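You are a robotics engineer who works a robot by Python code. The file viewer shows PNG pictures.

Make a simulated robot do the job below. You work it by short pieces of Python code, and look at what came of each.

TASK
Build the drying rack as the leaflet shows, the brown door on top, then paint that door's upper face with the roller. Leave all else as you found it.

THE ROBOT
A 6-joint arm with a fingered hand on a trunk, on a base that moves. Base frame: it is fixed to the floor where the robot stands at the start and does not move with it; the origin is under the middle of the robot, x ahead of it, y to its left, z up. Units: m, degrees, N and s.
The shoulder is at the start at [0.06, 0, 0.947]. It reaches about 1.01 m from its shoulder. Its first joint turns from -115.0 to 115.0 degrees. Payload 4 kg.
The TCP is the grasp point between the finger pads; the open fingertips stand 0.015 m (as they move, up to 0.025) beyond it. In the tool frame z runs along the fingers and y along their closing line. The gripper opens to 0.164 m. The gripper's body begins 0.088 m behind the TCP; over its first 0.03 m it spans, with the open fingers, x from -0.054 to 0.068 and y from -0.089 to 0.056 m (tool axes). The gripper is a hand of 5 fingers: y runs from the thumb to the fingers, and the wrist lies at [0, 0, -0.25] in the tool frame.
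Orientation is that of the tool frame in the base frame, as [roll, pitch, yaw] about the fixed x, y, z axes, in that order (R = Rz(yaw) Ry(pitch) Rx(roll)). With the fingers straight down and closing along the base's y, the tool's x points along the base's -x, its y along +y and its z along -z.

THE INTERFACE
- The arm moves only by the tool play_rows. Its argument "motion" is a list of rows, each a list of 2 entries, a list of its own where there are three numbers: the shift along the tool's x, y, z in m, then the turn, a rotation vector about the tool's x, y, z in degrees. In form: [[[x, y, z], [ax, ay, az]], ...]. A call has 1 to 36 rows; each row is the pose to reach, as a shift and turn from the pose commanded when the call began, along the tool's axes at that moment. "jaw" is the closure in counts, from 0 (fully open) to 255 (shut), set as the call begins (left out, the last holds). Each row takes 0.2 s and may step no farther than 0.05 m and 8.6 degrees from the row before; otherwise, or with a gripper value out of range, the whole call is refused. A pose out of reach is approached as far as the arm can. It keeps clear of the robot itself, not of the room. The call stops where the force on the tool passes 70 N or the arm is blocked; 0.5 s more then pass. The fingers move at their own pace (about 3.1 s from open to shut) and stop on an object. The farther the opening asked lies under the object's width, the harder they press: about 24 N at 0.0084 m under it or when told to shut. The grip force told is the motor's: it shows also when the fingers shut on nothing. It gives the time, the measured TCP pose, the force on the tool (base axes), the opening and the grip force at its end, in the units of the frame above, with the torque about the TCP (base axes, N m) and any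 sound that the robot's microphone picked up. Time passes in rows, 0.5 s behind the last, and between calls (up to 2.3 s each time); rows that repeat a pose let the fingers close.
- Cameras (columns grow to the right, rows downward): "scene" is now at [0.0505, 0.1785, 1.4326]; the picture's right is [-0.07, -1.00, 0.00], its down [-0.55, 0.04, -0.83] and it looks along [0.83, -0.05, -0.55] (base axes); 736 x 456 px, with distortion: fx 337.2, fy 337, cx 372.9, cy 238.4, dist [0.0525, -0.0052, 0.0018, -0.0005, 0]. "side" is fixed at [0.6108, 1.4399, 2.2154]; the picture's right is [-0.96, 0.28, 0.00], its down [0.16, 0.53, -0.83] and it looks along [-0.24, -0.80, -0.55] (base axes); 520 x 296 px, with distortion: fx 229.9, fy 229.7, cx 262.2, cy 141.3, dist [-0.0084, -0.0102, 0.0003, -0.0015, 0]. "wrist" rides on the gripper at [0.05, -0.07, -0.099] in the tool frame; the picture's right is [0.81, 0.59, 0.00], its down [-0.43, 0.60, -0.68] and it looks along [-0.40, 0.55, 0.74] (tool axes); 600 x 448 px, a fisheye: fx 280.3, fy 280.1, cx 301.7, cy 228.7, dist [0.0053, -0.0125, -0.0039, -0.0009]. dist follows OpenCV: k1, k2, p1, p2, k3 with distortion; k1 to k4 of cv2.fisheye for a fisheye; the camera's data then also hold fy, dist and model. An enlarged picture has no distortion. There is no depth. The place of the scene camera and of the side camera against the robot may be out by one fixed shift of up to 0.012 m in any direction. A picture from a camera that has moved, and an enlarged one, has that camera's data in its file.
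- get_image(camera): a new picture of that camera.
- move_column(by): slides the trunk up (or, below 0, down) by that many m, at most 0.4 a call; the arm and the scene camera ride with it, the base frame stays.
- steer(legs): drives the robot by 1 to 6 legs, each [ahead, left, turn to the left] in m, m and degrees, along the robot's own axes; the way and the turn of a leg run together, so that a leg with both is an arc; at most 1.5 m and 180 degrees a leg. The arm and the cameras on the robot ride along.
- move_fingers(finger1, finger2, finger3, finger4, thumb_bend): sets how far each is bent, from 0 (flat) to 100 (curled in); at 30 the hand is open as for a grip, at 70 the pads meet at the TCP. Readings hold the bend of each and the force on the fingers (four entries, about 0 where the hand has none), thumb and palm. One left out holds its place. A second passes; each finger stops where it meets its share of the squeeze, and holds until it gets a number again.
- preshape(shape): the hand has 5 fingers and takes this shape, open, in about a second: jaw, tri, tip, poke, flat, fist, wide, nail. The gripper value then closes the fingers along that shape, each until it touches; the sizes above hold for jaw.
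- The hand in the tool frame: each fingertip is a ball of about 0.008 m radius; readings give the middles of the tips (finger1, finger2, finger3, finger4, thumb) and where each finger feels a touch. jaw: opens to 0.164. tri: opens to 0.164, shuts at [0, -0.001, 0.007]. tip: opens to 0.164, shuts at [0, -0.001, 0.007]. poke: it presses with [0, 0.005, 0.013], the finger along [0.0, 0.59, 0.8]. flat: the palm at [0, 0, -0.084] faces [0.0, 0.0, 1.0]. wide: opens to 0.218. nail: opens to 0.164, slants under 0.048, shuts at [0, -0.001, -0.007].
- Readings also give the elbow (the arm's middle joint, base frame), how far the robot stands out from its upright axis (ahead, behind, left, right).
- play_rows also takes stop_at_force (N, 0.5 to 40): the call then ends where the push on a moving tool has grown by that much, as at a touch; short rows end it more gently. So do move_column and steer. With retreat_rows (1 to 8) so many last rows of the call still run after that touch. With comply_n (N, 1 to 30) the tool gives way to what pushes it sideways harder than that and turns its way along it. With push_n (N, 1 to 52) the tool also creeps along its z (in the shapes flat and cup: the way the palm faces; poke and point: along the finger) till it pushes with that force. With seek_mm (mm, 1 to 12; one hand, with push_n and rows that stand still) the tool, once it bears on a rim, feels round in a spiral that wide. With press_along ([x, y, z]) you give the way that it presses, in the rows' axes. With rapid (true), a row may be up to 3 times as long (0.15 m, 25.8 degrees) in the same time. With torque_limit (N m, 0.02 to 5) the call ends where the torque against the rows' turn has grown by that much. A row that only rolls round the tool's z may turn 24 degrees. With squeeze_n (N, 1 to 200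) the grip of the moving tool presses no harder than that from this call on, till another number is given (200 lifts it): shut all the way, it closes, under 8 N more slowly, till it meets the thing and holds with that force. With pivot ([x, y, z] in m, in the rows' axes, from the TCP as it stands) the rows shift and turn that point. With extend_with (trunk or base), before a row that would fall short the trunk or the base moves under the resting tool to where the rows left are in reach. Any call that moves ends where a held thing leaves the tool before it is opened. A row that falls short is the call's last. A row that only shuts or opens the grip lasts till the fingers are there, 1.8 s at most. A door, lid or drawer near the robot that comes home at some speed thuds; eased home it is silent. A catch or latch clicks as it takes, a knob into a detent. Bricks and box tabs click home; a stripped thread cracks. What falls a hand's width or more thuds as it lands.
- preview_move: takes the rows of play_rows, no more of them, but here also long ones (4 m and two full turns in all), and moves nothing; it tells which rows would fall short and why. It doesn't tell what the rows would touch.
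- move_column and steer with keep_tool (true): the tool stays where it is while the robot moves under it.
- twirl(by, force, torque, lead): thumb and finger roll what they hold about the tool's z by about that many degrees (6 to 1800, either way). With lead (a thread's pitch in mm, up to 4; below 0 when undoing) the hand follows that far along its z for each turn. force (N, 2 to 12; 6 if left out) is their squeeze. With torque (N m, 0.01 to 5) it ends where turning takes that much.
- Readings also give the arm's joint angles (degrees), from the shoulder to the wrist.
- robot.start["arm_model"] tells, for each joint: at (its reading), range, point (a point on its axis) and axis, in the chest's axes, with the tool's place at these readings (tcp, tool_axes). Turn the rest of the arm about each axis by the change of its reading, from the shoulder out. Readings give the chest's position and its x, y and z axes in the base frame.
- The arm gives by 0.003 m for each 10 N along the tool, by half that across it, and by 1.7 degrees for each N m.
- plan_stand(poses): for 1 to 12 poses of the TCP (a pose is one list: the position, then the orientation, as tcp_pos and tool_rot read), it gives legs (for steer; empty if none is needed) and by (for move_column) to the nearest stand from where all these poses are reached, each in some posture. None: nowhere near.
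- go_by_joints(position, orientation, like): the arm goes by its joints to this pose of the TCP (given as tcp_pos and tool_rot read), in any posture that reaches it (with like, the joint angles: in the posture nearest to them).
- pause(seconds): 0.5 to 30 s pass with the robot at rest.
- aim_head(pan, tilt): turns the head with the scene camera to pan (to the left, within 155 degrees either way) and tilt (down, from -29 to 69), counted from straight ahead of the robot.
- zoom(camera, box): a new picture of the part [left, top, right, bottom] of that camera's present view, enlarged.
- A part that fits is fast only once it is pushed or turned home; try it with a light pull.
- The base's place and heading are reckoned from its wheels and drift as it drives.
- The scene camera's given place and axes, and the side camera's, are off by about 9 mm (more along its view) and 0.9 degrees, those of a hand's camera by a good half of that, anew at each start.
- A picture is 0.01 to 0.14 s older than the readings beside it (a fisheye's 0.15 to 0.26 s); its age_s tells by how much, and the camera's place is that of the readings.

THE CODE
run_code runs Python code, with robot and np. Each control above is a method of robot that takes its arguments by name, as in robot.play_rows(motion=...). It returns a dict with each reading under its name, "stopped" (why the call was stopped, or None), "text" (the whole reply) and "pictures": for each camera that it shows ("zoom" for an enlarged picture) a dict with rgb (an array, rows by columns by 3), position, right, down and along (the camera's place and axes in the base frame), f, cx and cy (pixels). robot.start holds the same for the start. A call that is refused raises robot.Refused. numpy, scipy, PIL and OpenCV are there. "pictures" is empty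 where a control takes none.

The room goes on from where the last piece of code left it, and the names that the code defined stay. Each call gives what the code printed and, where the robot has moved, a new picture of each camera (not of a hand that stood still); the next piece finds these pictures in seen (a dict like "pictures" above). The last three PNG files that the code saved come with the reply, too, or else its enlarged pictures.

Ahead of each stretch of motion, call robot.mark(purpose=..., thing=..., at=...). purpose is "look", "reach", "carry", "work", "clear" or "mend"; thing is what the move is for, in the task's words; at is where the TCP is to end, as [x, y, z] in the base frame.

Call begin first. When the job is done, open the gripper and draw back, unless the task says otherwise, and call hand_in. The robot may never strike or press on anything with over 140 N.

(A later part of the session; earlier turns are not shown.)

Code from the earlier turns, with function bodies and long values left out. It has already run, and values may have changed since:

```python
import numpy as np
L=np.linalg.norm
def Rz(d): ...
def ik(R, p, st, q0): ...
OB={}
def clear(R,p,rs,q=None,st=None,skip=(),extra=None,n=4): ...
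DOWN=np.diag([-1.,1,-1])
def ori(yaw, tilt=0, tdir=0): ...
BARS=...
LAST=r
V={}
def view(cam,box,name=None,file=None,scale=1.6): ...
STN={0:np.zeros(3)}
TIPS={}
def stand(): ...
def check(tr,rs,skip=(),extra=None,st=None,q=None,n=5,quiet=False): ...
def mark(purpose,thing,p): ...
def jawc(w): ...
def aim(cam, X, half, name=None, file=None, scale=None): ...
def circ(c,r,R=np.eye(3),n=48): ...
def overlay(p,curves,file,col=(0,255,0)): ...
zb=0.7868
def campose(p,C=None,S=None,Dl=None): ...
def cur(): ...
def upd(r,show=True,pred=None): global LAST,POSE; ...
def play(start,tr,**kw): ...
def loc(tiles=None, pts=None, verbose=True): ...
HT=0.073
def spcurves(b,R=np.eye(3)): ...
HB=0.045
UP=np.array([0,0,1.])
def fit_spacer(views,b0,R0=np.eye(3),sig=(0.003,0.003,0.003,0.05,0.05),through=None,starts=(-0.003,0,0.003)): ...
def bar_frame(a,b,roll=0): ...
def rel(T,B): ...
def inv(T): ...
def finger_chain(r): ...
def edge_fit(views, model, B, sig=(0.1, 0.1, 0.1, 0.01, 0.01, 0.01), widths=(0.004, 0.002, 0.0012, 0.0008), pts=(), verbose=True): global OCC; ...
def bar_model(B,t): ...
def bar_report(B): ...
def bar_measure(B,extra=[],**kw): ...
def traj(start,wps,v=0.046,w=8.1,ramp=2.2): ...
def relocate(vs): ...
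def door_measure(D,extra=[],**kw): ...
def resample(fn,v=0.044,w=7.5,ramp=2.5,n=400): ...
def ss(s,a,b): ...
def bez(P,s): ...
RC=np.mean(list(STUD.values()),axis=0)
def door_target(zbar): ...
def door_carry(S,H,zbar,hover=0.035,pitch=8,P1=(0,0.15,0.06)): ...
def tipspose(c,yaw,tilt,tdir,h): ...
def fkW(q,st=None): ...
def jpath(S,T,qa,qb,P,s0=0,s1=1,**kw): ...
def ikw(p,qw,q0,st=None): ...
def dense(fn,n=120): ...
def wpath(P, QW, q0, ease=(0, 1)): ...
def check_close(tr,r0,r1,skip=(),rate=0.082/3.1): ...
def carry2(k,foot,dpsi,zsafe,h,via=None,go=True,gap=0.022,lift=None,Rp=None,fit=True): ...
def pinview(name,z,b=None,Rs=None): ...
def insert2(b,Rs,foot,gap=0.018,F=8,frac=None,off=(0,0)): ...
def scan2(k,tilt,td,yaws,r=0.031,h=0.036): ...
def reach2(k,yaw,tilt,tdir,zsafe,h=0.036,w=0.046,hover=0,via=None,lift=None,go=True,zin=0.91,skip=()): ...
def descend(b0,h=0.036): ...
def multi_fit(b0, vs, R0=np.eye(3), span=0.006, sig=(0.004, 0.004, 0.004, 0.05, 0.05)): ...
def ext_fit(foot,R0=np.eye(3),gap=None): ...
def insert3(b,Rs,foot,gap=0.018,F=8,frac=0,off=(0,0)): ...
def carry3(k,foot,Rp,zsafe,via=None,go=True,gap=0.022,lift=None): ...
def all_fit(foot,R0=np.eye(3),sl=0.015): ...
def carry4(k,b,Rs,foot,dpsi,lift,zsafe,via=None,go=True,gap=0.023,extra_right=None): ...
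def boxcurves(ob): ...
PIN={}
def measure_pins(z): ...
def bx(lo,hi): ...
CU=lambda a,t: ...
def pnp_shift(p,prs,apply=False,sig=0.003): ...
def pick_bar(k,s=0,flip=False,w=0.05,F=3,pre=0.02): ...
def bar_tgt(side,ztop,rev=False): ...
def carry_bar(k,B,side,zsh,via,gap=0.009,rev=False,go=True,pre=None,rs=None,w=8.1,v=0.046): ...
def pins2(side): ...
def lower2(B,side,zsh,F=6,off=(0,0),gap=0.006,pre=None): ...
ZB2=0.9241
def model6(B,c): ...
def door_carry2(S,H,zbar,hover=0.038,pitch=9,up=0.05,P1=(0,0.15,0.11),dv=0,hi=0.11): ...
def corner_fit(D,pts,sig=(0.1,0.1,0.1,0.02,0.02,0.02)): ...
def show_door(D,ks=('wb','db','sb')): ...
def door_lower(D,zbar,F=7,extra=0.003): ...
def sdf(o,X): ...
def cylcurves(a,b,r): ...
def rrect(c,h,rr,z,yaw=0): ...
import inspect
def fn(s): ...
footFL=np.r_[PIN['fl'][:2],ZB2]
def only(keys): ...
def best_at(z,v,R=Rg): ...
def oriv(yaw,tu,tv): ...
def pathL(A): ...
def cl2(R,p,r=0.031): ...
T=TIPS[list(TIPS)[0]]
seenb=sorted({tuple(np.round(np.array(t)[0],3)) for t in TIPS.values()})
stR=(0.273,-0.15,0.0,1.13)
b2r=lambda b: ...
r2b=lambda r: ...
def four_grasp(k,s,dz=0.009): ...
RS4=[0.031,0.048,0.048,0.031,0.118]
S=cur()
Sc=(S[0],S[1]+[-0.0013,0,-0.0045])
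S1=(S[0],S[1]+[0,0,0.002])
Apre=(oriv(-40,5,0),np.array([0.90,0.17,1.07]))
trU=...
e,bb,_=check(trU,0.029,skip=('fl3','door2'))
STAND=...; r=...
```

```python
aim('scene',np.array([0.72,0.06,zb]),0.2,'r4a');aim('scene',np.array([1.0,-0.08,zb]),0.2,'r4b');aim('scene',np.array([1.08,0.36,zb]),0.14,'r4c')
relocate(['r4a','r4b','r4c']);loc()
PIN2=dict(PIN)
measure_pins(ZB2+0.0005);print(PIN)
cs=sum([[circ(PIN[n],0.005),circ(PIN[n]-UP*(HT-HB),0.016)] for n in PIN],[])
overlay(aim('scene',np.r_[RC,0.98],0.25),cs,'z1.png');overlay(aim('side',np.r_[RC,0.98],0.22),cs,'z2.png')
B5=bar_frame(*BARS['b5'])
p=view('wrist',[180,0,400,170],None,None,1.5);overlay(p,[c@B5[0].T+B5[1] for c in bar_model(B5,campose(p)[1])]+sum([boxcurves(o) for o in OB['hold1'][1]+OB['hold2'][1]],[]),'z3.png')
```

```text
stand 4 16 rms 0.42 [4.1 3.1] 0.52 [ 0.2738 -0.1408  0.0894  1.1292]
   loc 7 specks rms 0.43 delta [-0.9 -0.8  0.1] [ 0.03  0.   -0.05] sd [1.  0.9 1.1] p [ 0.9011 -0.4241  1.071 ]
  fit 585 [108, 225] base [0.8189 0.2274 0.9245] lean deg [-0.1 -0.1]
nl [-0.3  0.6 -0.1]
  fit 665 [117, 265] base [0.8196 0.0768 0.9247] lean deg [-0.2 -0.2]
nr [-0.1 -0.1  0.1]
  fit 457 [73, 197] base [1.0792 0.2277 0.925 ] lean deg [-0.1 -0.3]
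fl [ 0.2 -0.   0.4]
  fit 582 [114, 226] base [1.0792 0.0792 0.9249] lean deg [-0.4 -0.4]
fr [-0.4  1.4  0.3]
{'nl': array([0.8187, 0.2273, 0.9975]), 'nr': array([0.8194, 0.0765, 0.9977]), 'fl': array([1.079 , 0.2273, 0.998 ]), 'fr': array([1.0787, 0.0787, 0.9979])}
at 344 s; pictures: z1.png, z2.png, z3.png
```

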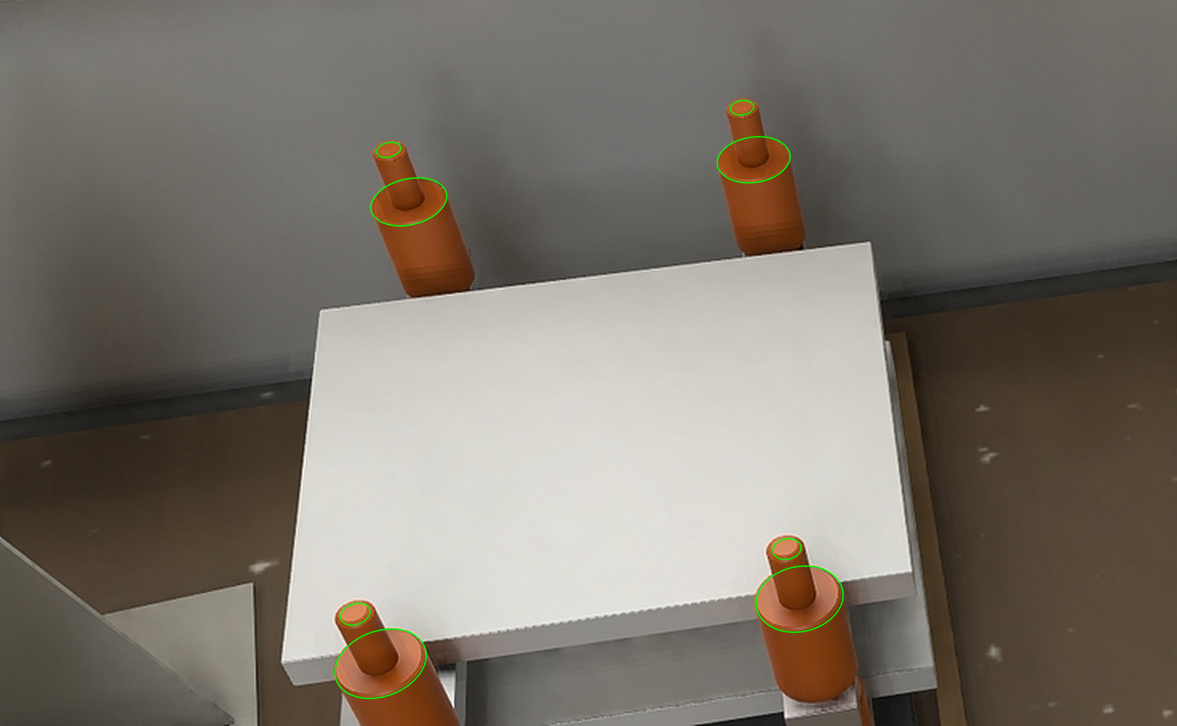

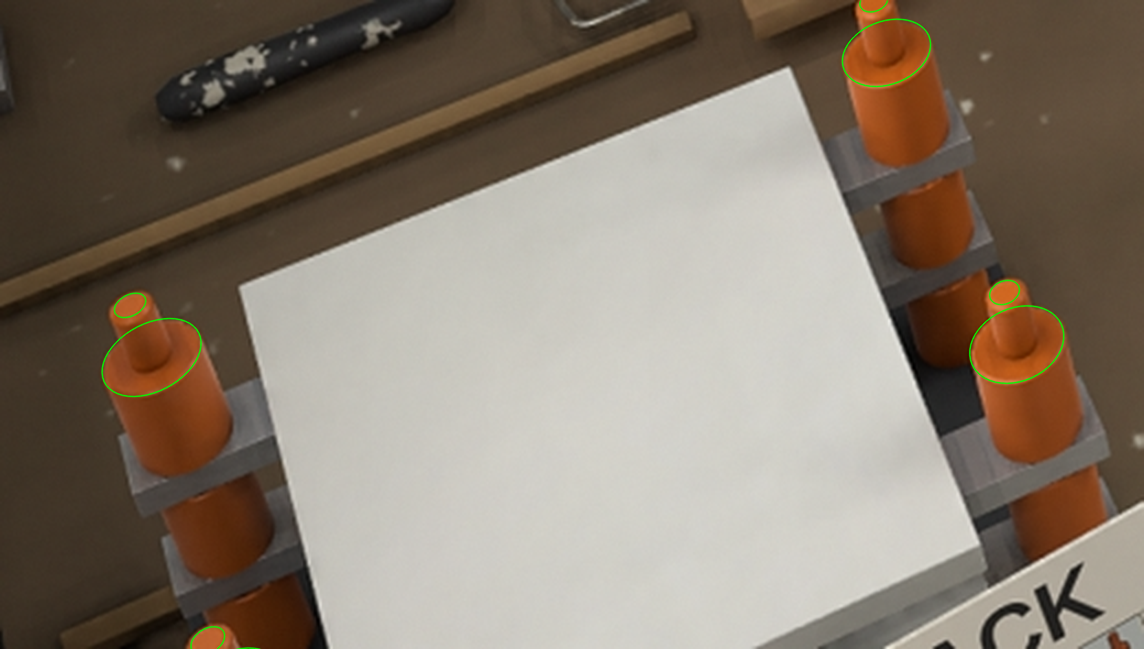

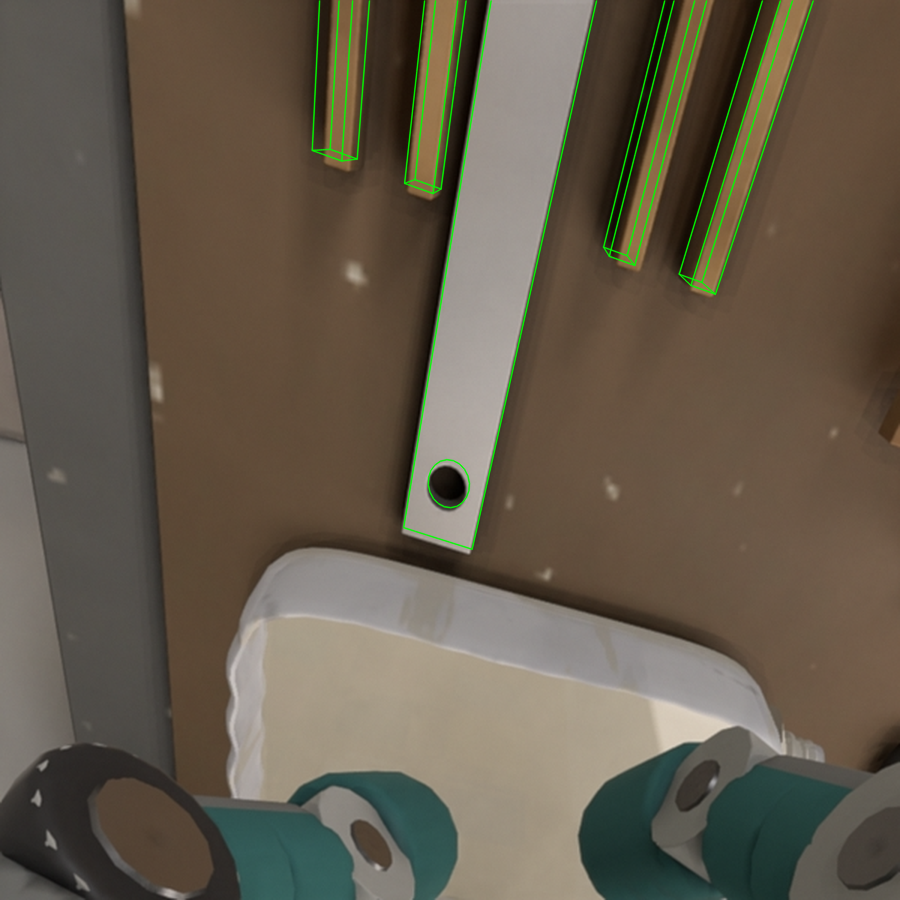

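```python
ZS3=0.9697
view('wrist',[195,70,420,240],'wtray1',None,1.5);view('wrist',None,'wtray1f')
for k in ('hold1','hold2'):
    OB[k]=('u',[(o[0],o[1]+[0.0013,0.0005,0],o[2],o[3]+[0.0013,0,0]) for o in OB[k][1]])
BARS['b5']=tuple(x+[0.0008,0,0] for x in BARS['b5'])
Rg,pg=four_grasp('b5',0.0865)
S=cur();tr=traj(S,[(Rg,pg+[-0.005,0,0.10],0.04),(Rg,pg+UP*0.032,0,0.03)])
e,bb,_=check(tr,RS4)
if e<0.5 and bb[0][0]>0.004:
    mark('reach','bar',pg)
    r=robot.move_fingers(finger1=59.5,finger2=50,finger3=50,finger4=59.5,thumb_bend=0);upd(r);print(r['fingertips'])
    r=play(S,tr);loc()
    cs=sum([boxcurves(o) for o in OB['hold1'][1]+OB['hold2'][1]],[])+[rrect(o[1][:2],o[3][:2],o[4],o[1][2]+sg*o[3][2]) for o in OB['tray'][1][:2] for sg in(-1,1)]
    B5=bar_measure(bar_frame(*BARS['b5']),extra=cs)
```

```text
12 rows; ik err 0.0 qmin [ 28.  32.  76.  -0.  47. -77.] qmax [ 31.  49.  85.   3.  67. -29.] dq 7.0 
   [(0.0123, 'tray', 'f2', 11), (0.0145, 'hold2', 't4', 11), (0.0167, 'hold1', 't1', 11), (0.0211, 'b5', 't3', 11), (0.0316, 'bench', 't1', 11)]
t 345.5 stop None p [ 0.9015 -0.4245  1.0712] F [0.5 0.2 0.2] M [-0.   -0.01  0.05] w 0.0751 gf 0.1 bend [59.0, 50.0, 50.0, 59.0, 35.0] ff [0.0, 0.0, 0.1, 0.1, 0.0, 0.1] q [ 27.5  32.2  75.7   2.7  68.  -78.8] chest z 1.1292
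   >> ['mean force: [-0.17, -0.05, -0.23]']
[[0.03, -0.0102, 0.007], [0.0277, 0.0386, 0.0068], [-0.0287, 0.0394, 0.0066], [-0.0289, -0.0099, 0.0071], [-0.0007, -0.0943, 0.001]]
t 348.3 stop None p [ 0.8623 -0.4537  0.8339] F [-0.1  0.5 -1.2] M [ 0.01 -0.01 -0.06] w 0.1067 gf 0.0 bend [59.0, 50.0, 50.0, 59.0, 10.0] ff [0.0, 0.0, 0.0, 0.0, 0.0, 0.0] q [ 30.6  49.2  83.8   0.1  47.  -29. ] chest z 1.1292
   read-pred [ 1.2 -0.1 -2.8] [-0.09 -0.01 -0.02]
   off target [ 0.8 -0.4 -0.9]
   loc: too few specks
  edges [86, 112, 15] med 0.35 moved [ 0.3 -2.  -1.2] [-1.37 -0.34  0.33]
  holes [ 0.6453 -0.4501  0.7988] [ 0.9052 -0.4558  0.8004] roll -1.4 pitch 0.3
at 348 s; pictures: scene, wrist, side, z1.png, z2.png, z3.png
```

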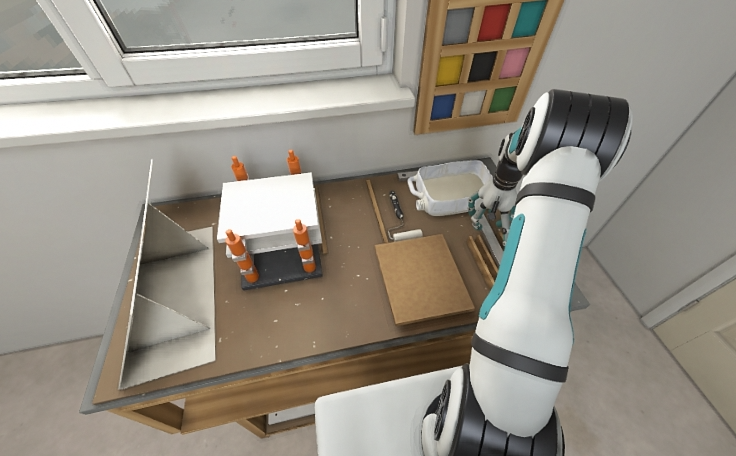

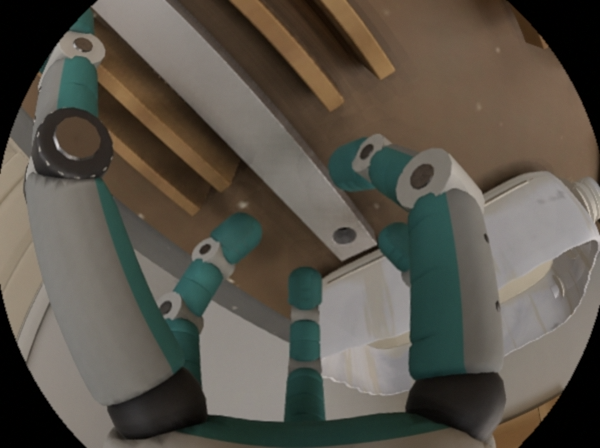

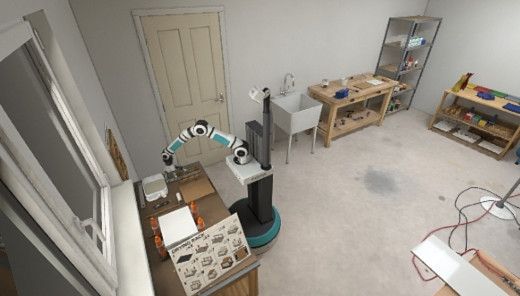

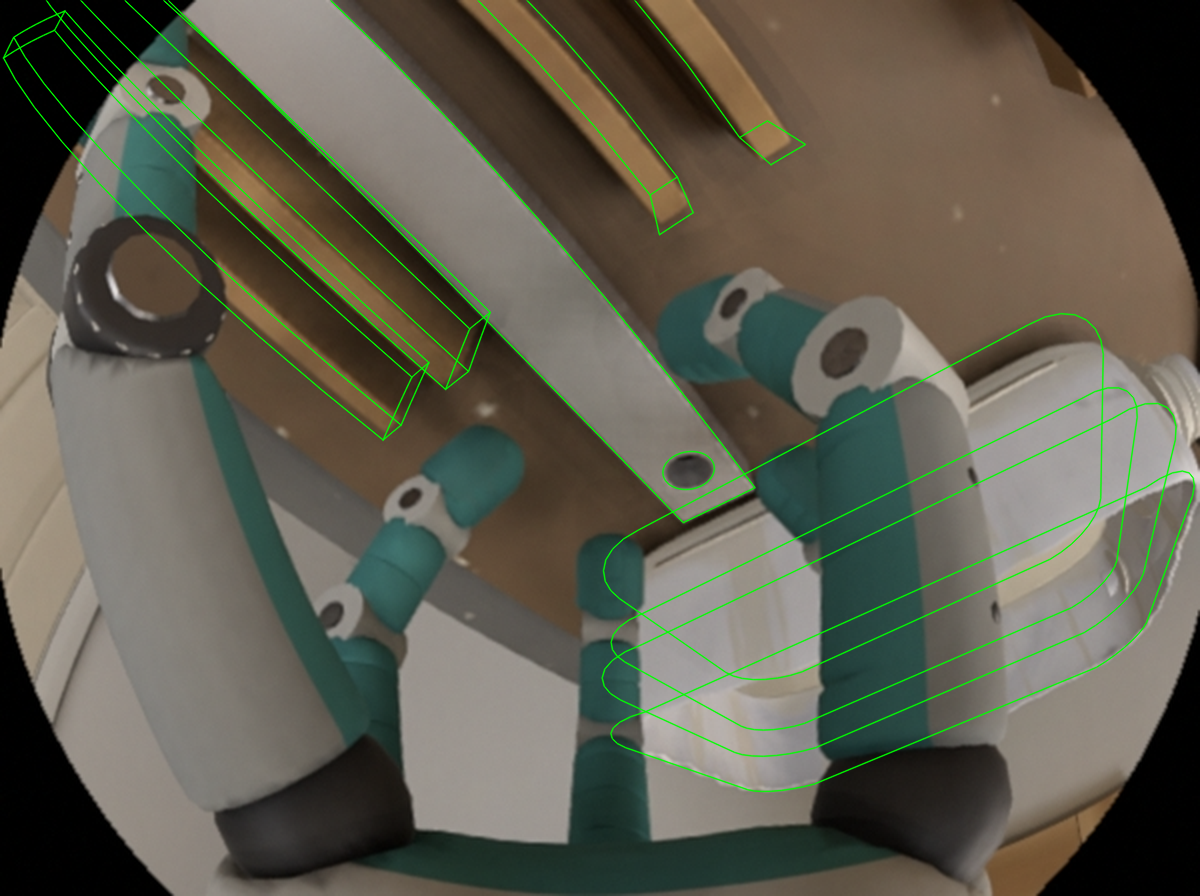

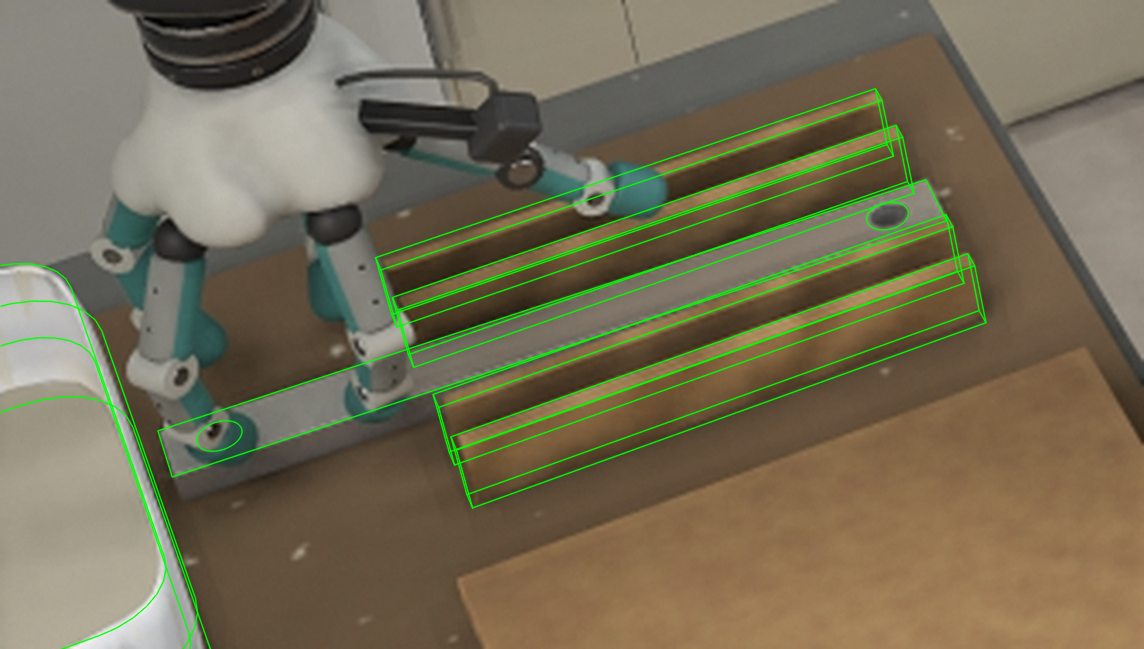

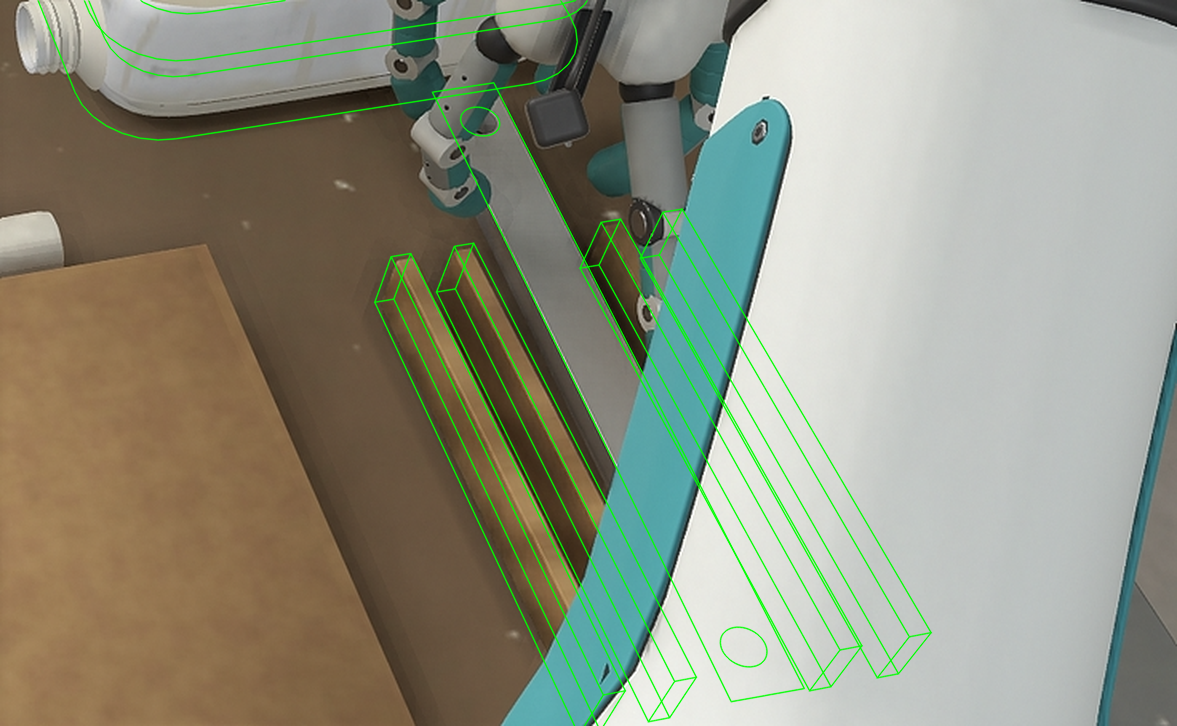

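```python
print(LAST['fingertips'])
Bw=edge_fit([V['wb']],bar_model,B5,sig=(0.003,0.003,0.02,0.003,0.003,0.002));bar_report(Bw)
a_,b_=Bw[1]-Bw[0][:,0]*0.13,Bw[1]+Bw[0][:,0]*0.13
BARS['b5']=(np.r_[a_[:2],0.8008],np.r_[b_[:2],0.8008])
Rg,pg=four_grasp('b5',0.0875);print(pg)
th=LAST['fingertips'][4];print('thumb bottom above bar top at grasp',pg[2]-th[2]-0.008-0.8008)
```

```text
[[0.03, -0.0102, 0.007], [0.0277, 0.0386, 0.0068], [-0.0293, 0.0386, 0.0063], [-0.0289, -0.0099, 0.0071], [-0.0008, -0.126, -0.0187]]
  edges [86] med 0.1 moved [ 1.4 -0.3 -0.7] [-0.01  0.01 -0.05]
  holes [ 0.6467 -0.4503  0.7981] [ 0.9066 -0.4562  0.7996] roll -1.4 pitch 0.3
[ 0.8641 -0.4553  0.8028]
thumb bottom above bar top at grasp 0.012700000000000045
at 348 s; pictures: none, as the robot has not moved
```

```python
S=cur();pg=pg+[0,0,-0.0008]
tr=traj(S,[(Rg,pg+UP*0.02,0.006,0.008),(Rg,pg-UP*0.0025,0,0.005)],ramp=1)
r=play(S,tr,stop_at_force=3,squeeze_n=200)
print(cur()[1]-pg)
if abs(cur()[1][2]-pg[2])<0.004:
    r=robot.move_fingers(finger1=70,finger2=64,finger3=64,finger4=70);upd(r);print(r['fingertips'])
    B5=bar_measure(bar_frame(*BARS['b5']))
```

```text
t 350.6 stop stopped in row 8: the force on the tool changed by as much as was asked; the commanded pose now lies on the row's line, as far along as the tool got p [ 0.8636 -0.4557  0.804 ] F [ 0.5 -0.2  0.1] M [0.03 0.01 0.  ] w 0.1072 gf 0.1 bend [60.0, 50.0, 50.0, 60.0, 10.0] ff [0.0, 0.0, 0.3, 0.1, 0.0, 0.0] q [ 30.7  52.4  82.7   0.1  44.9 -29.1] chest z 1.1291
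   >> ['touch: [-, -, [-0.0292, 0.039, 0.0165], -, -]', "stopped in row 8: the force on the tool changed by as much as was asked; the commanded pose now lies on the row's line, as far along as the tool got"]
   off target [-0.5 -0.4  4.5]
[-0.0005 -0.0004  0.002 ]
t 351.6 stop None p [ 0.8651 -0.4551  0.8088] F [2.2 0.4 8.4] M [ 0.08 -0.18 -0.06] w 0.1094 gf 6.4 bend [62.0, 54.0, 55.0, 62.0, 9.0] ff [3.7, 3.7, 2.3, 3.4, 0.1, 0.0] q [ 30.7  52.   82.8   0.6  44.8 -29.5] chest z 1.1293
   >> ['mean force: [0.83, 0.63, 4.62]', 'touch: [[0.0143, -0.0059, 0.011], [0.0244, 0.0314, 0.0196], [-0.021, 0.029, 0.0171], [-0.0135, -0.0057, 0.011], -]']
[[0.0199, -0.0055, 0.0098], [0.0234, 0.031, 0.011], [-0.0206, 0.0299, 0.0115], [-0.02, -0.0062, 0.0104], [-0.0008, -0.126, -0.0187]]
  edges [62, 92, 9] med 0.52 moved [-0.5 -0.9 -2.6] [-2.68 -1.23  0.81]
  holes [ 0.6462 -0.4531  0.7955] [ 0.9062 -0.4552  0.801 ] roll -2.7 pitch 1.2
at 352 s; pictures: scene, wrist, side, z1.png, z2.png, z3.png
```

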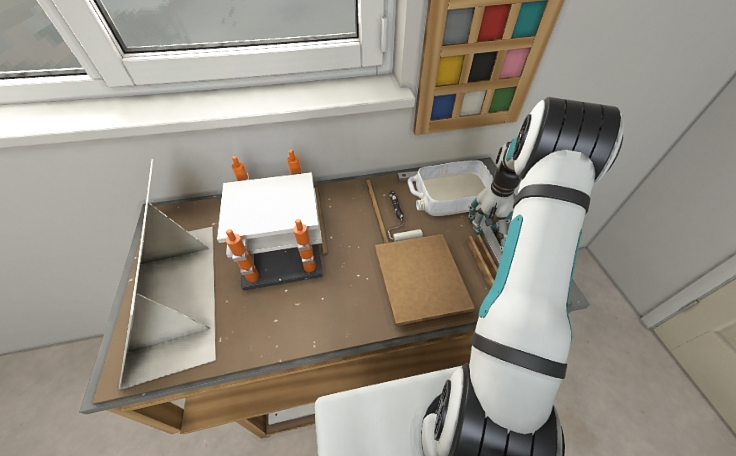

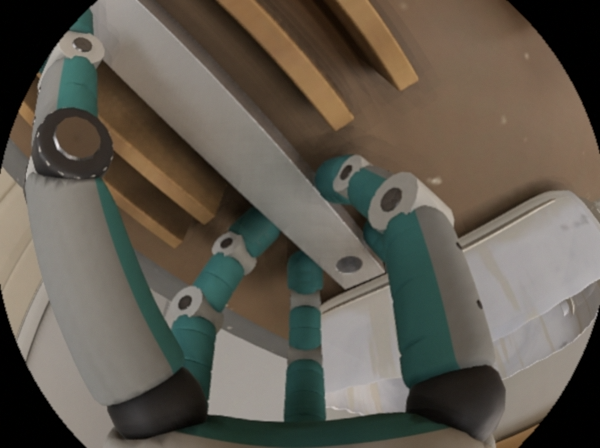

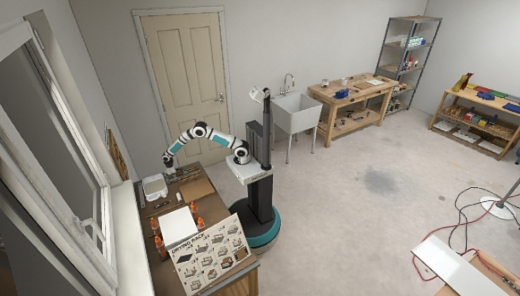

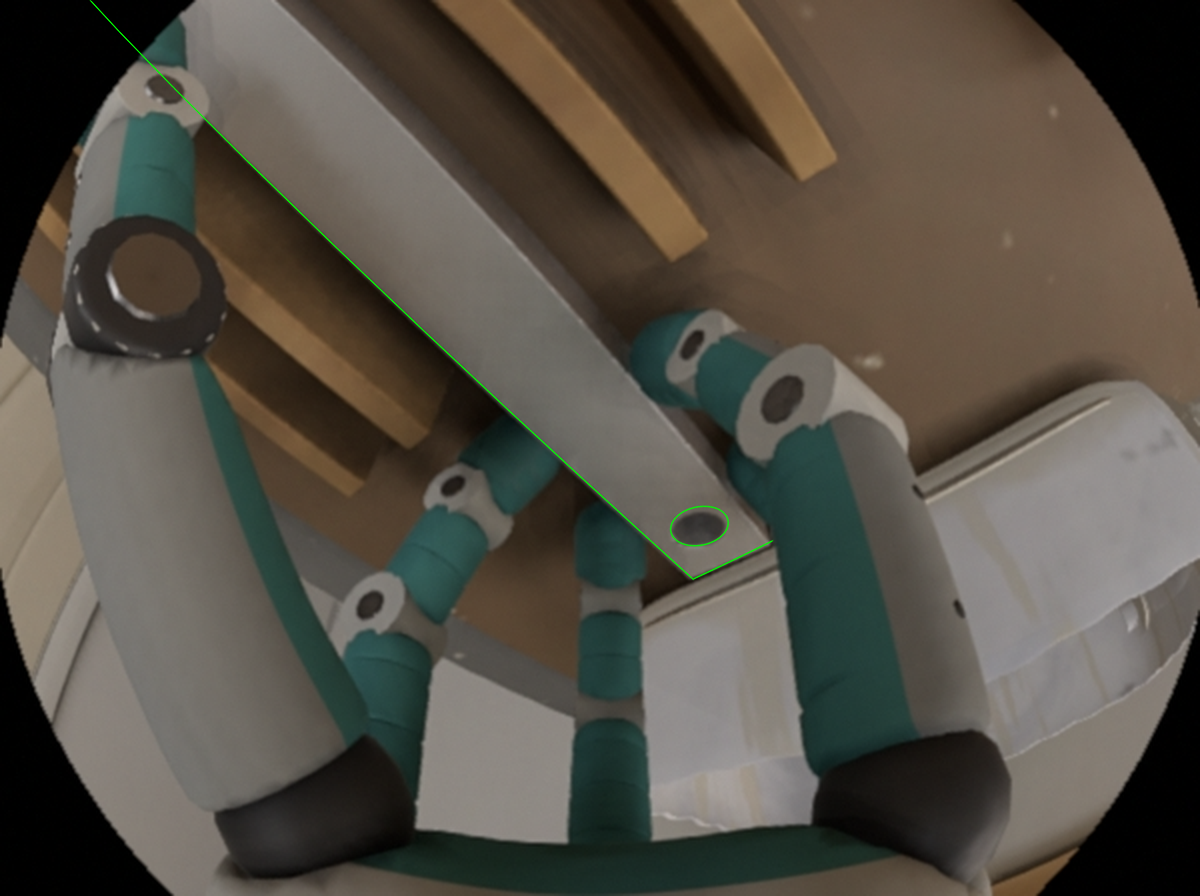

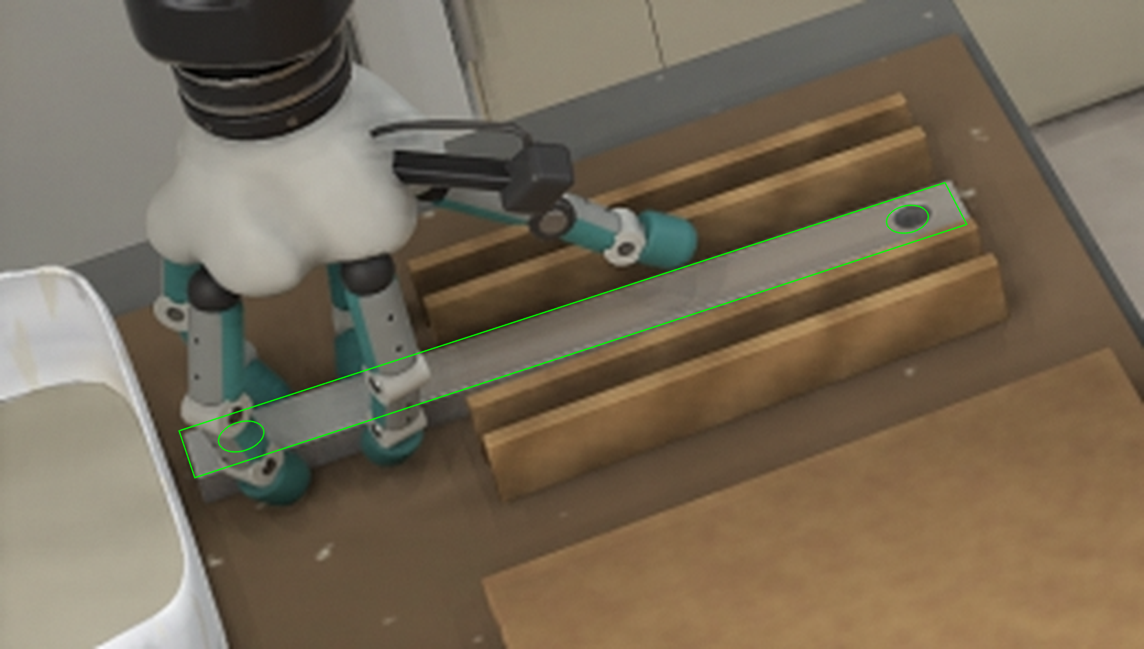

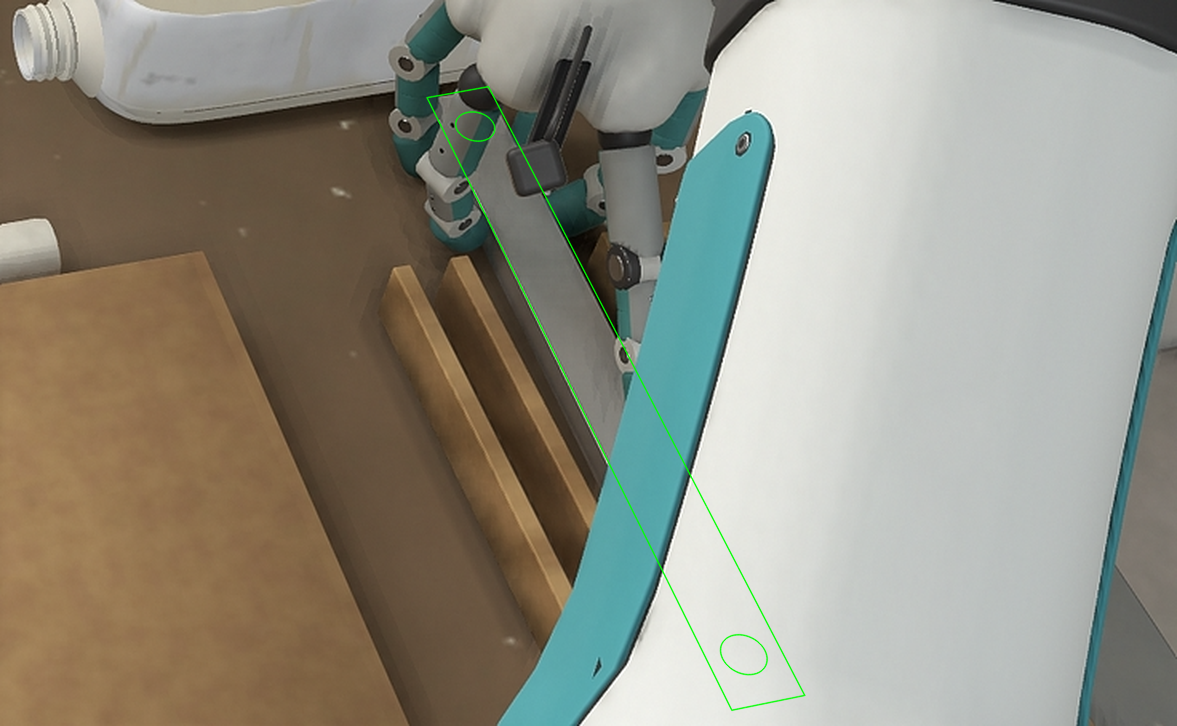

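```python
S=cur();Sc=(S[0],S[1]-UP*0.0045)
mark('carry','bar',[0.862,0.227,0.985])
tr=[(S[0],S[1]+UP*d) for d in (-0.002,0.001,0.004,0.008,0.012,0.016,0.016,0.016)]
r=play(Sc,tr);print(r['fingertips'])
B5=bar_measure(bar_frame(BARS['b5'][0]+UP*0.008,BARS['b5'][1]+UP*0.016),widths=(0.008,0.004,0.002,0.0012))
```

```text
t 353.3 stop None p [ 0.8644 -0.455   0.8263] F [-0.2 -0.4 -1.1] M [-0.01 -0.07 -0.02] w 0.1095 gf 6.3 bend [61.0, 56.0, 57.0, 61.0, 9.0] ff [4.6, 1.7, 2.2, 4.1, 0.0, 0.0] q [ 30.6  50.1  83.1   0.1  46.6 -29.1] chest z 1.1292
   >> ['mean force: [-0.08, -0.32, -0.55]', 'touch: [[0.0141, -0.0061, 0.012], [0.0146, 0.0265, 0.0121], [-0.0144, 0.0246, 0.0098], [-0.0141, -0.0065, 0.0127], -]']
   off target [-0.7  0.1  1.6]
[[0.0202, -0.0064, 0.0116], [0.0211, 0.0263, 0.0112], [-0.0201, 0.0246, 0.0098], [-0.0197, -0.0067, 0.0118], [0.0003, -0.1257, -0.0178]]
  edges [69, 92, 9] med 0.3 moved [-1.3  0.8 -3.8] [-1.92 -2.34 -0.15]
  holes [ 0.6459 -0.4492  0.7996] [ 0.9051 -0.4556  0.8183] roll -1.9 pitch 4.1
at 353 s; pictures: scene, wrist, side, z1.png, z2.png, z3.png
```

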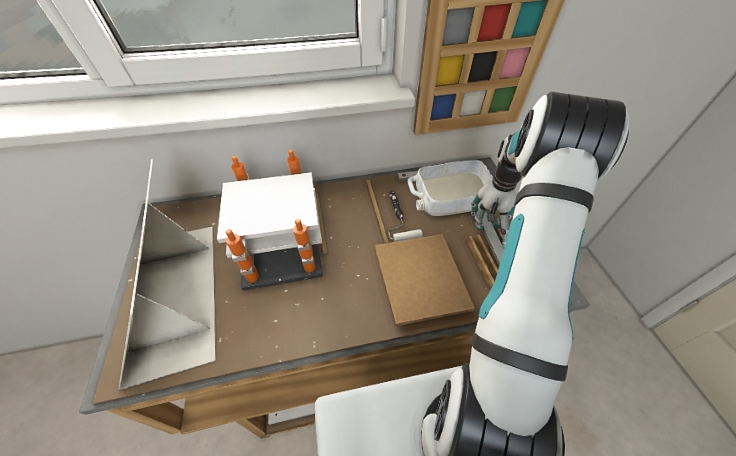

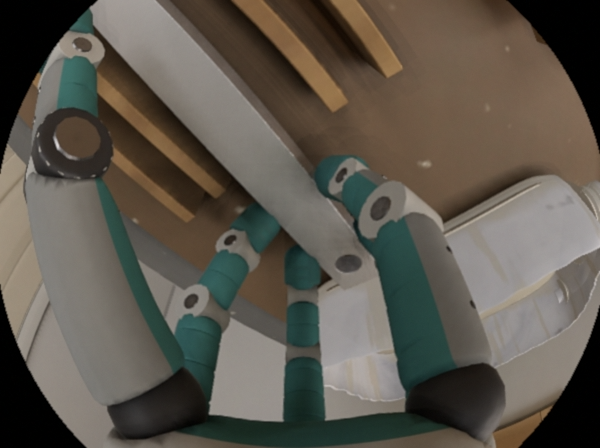

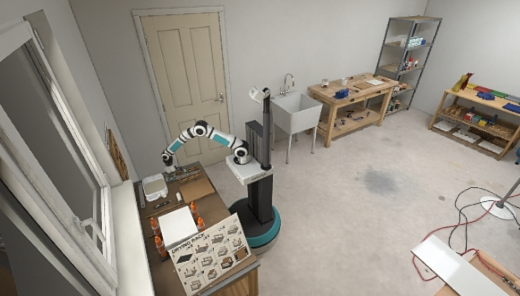

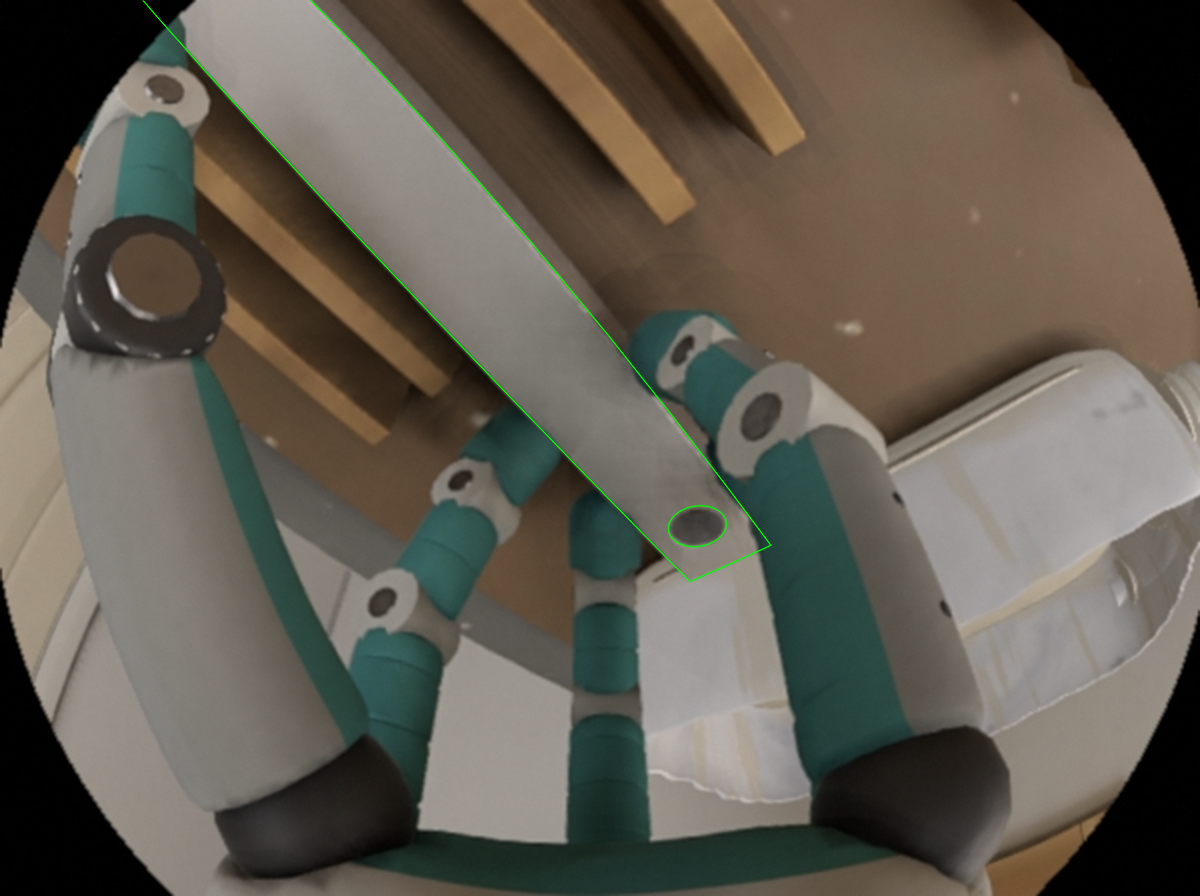

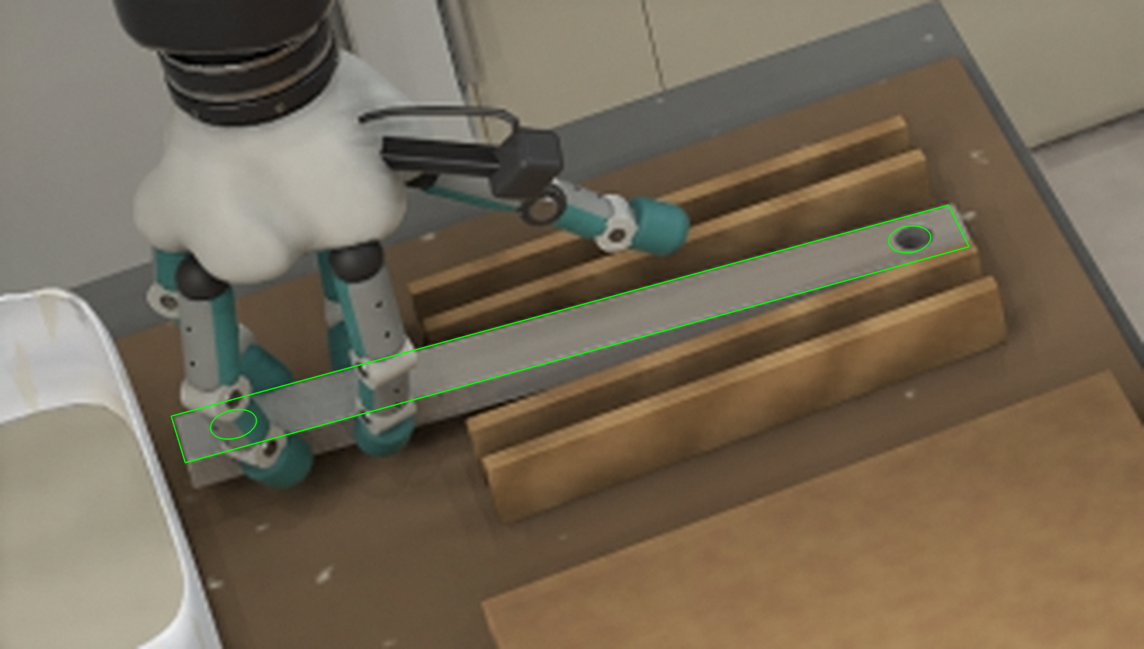

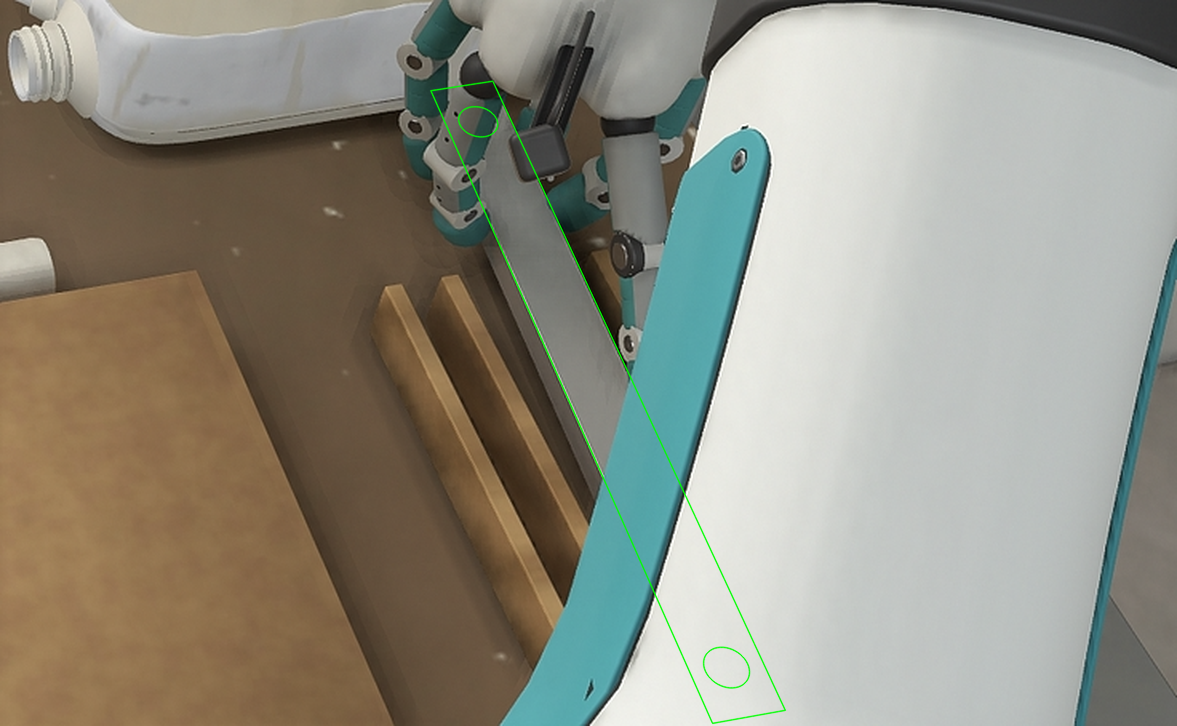

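```python
def bar_in_hand(B):
    p=view('wrist',None,'wb',None,2)
    Bw=edge_fit([p],bar_model,B,sig=(0.05,0.05,0.05,0.004,0.004,0.004));H=rel(cur(),Bw)
    for t in LAST['fingertips']: print('   tip in bar frame',(((np.array(t)-H[1])@H[0])*1000).round(1))
    bar_report(Bw);overlay(p,[c@Bw[0].T+Bw[1] for c in bar_model(Bw,campose(p)[1])]+[np.array([[x,0.014,-0.014] for x in np.linspace(-.15,.15,40)])@Bw[0].T+Bw[1]],'z1.png');return Bw
Bw=bar_in_hand(B5)
aim('side',np.array([0.87,-0.455,0.82]),0.09,None,'z2.png')
print(LAST['text'][-900:])
```

```text
edges [69] med 0.1 moved [0.9 0.2 0.6] [ 0.34  0.44 -0.3 ]
   tip in bar frame [81.8 20.1  0.4]
   tip in bar frame [114.5  21.2  -1.1]
   tip in bar frame [113.  -20.1  -0.7]
   tip in bar frame [ 81.7 -19.8  -0.8]
   tip in bar frame [-35.4  -1.2  36.4]
  holes [ 0.6467 -0.4484  0.8012] [ 0.906  -0.4562  0.8179] roll -1.6 pitch 3.7
an force: [-0.08, -0.32, -0.55]
ft_torque: [0.01, -0.07, -0.02]
grip_width: 0.1095
grip_force: 6.3
shape: fingers
bend: [61.0, 56.0, 57.0, 61.0, 9.0]
finger forces: [4.6, 1.7, 2.2, 4.1, 0.0, 0.0]
fingertips: [[0.0202, -0.0064, 0.0116], [0.0211, 0.0263, 0.0112], [-0.0201, 0.0246, 0.0098], [-0.0197, -0.0067, 0.0118], [0.0003, -0.1257, -0.0178]]
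touch: [[0.0141, -0.0061, 0.012], [0.0146, 0.0265, 0.0121], [-0.0144, 0.0246, 0.0098], [-0.0141, -0.0065, 0.0127], -]
joint angles: [30.6, 50.1, 0.0, 83.1, 0.1, 46.6, -29.1]
elbow: [0.6351, -0.1403, 1.3257]
joints allow a turn about the tool's z of: [200.0, -140.0]
trunk travel left (down, up): [-0.658, 0.332]
robot x, y, heading: [0.2939, -0.0774, 14.4]
stands out: [0.654, 0.345, 0.321, 0.372]
chest position: [0.2956, -0.074, 1.1292]
chest axes: [[0.9685, 0.2491, -0.0018], [-0.2491, 0.9685, 0.0004], [0.0019, 0.0, 1.0]]
head pan, tilt: [-12.0, 52.0]
at 353 s; pictures: z1.png, z2.png
```

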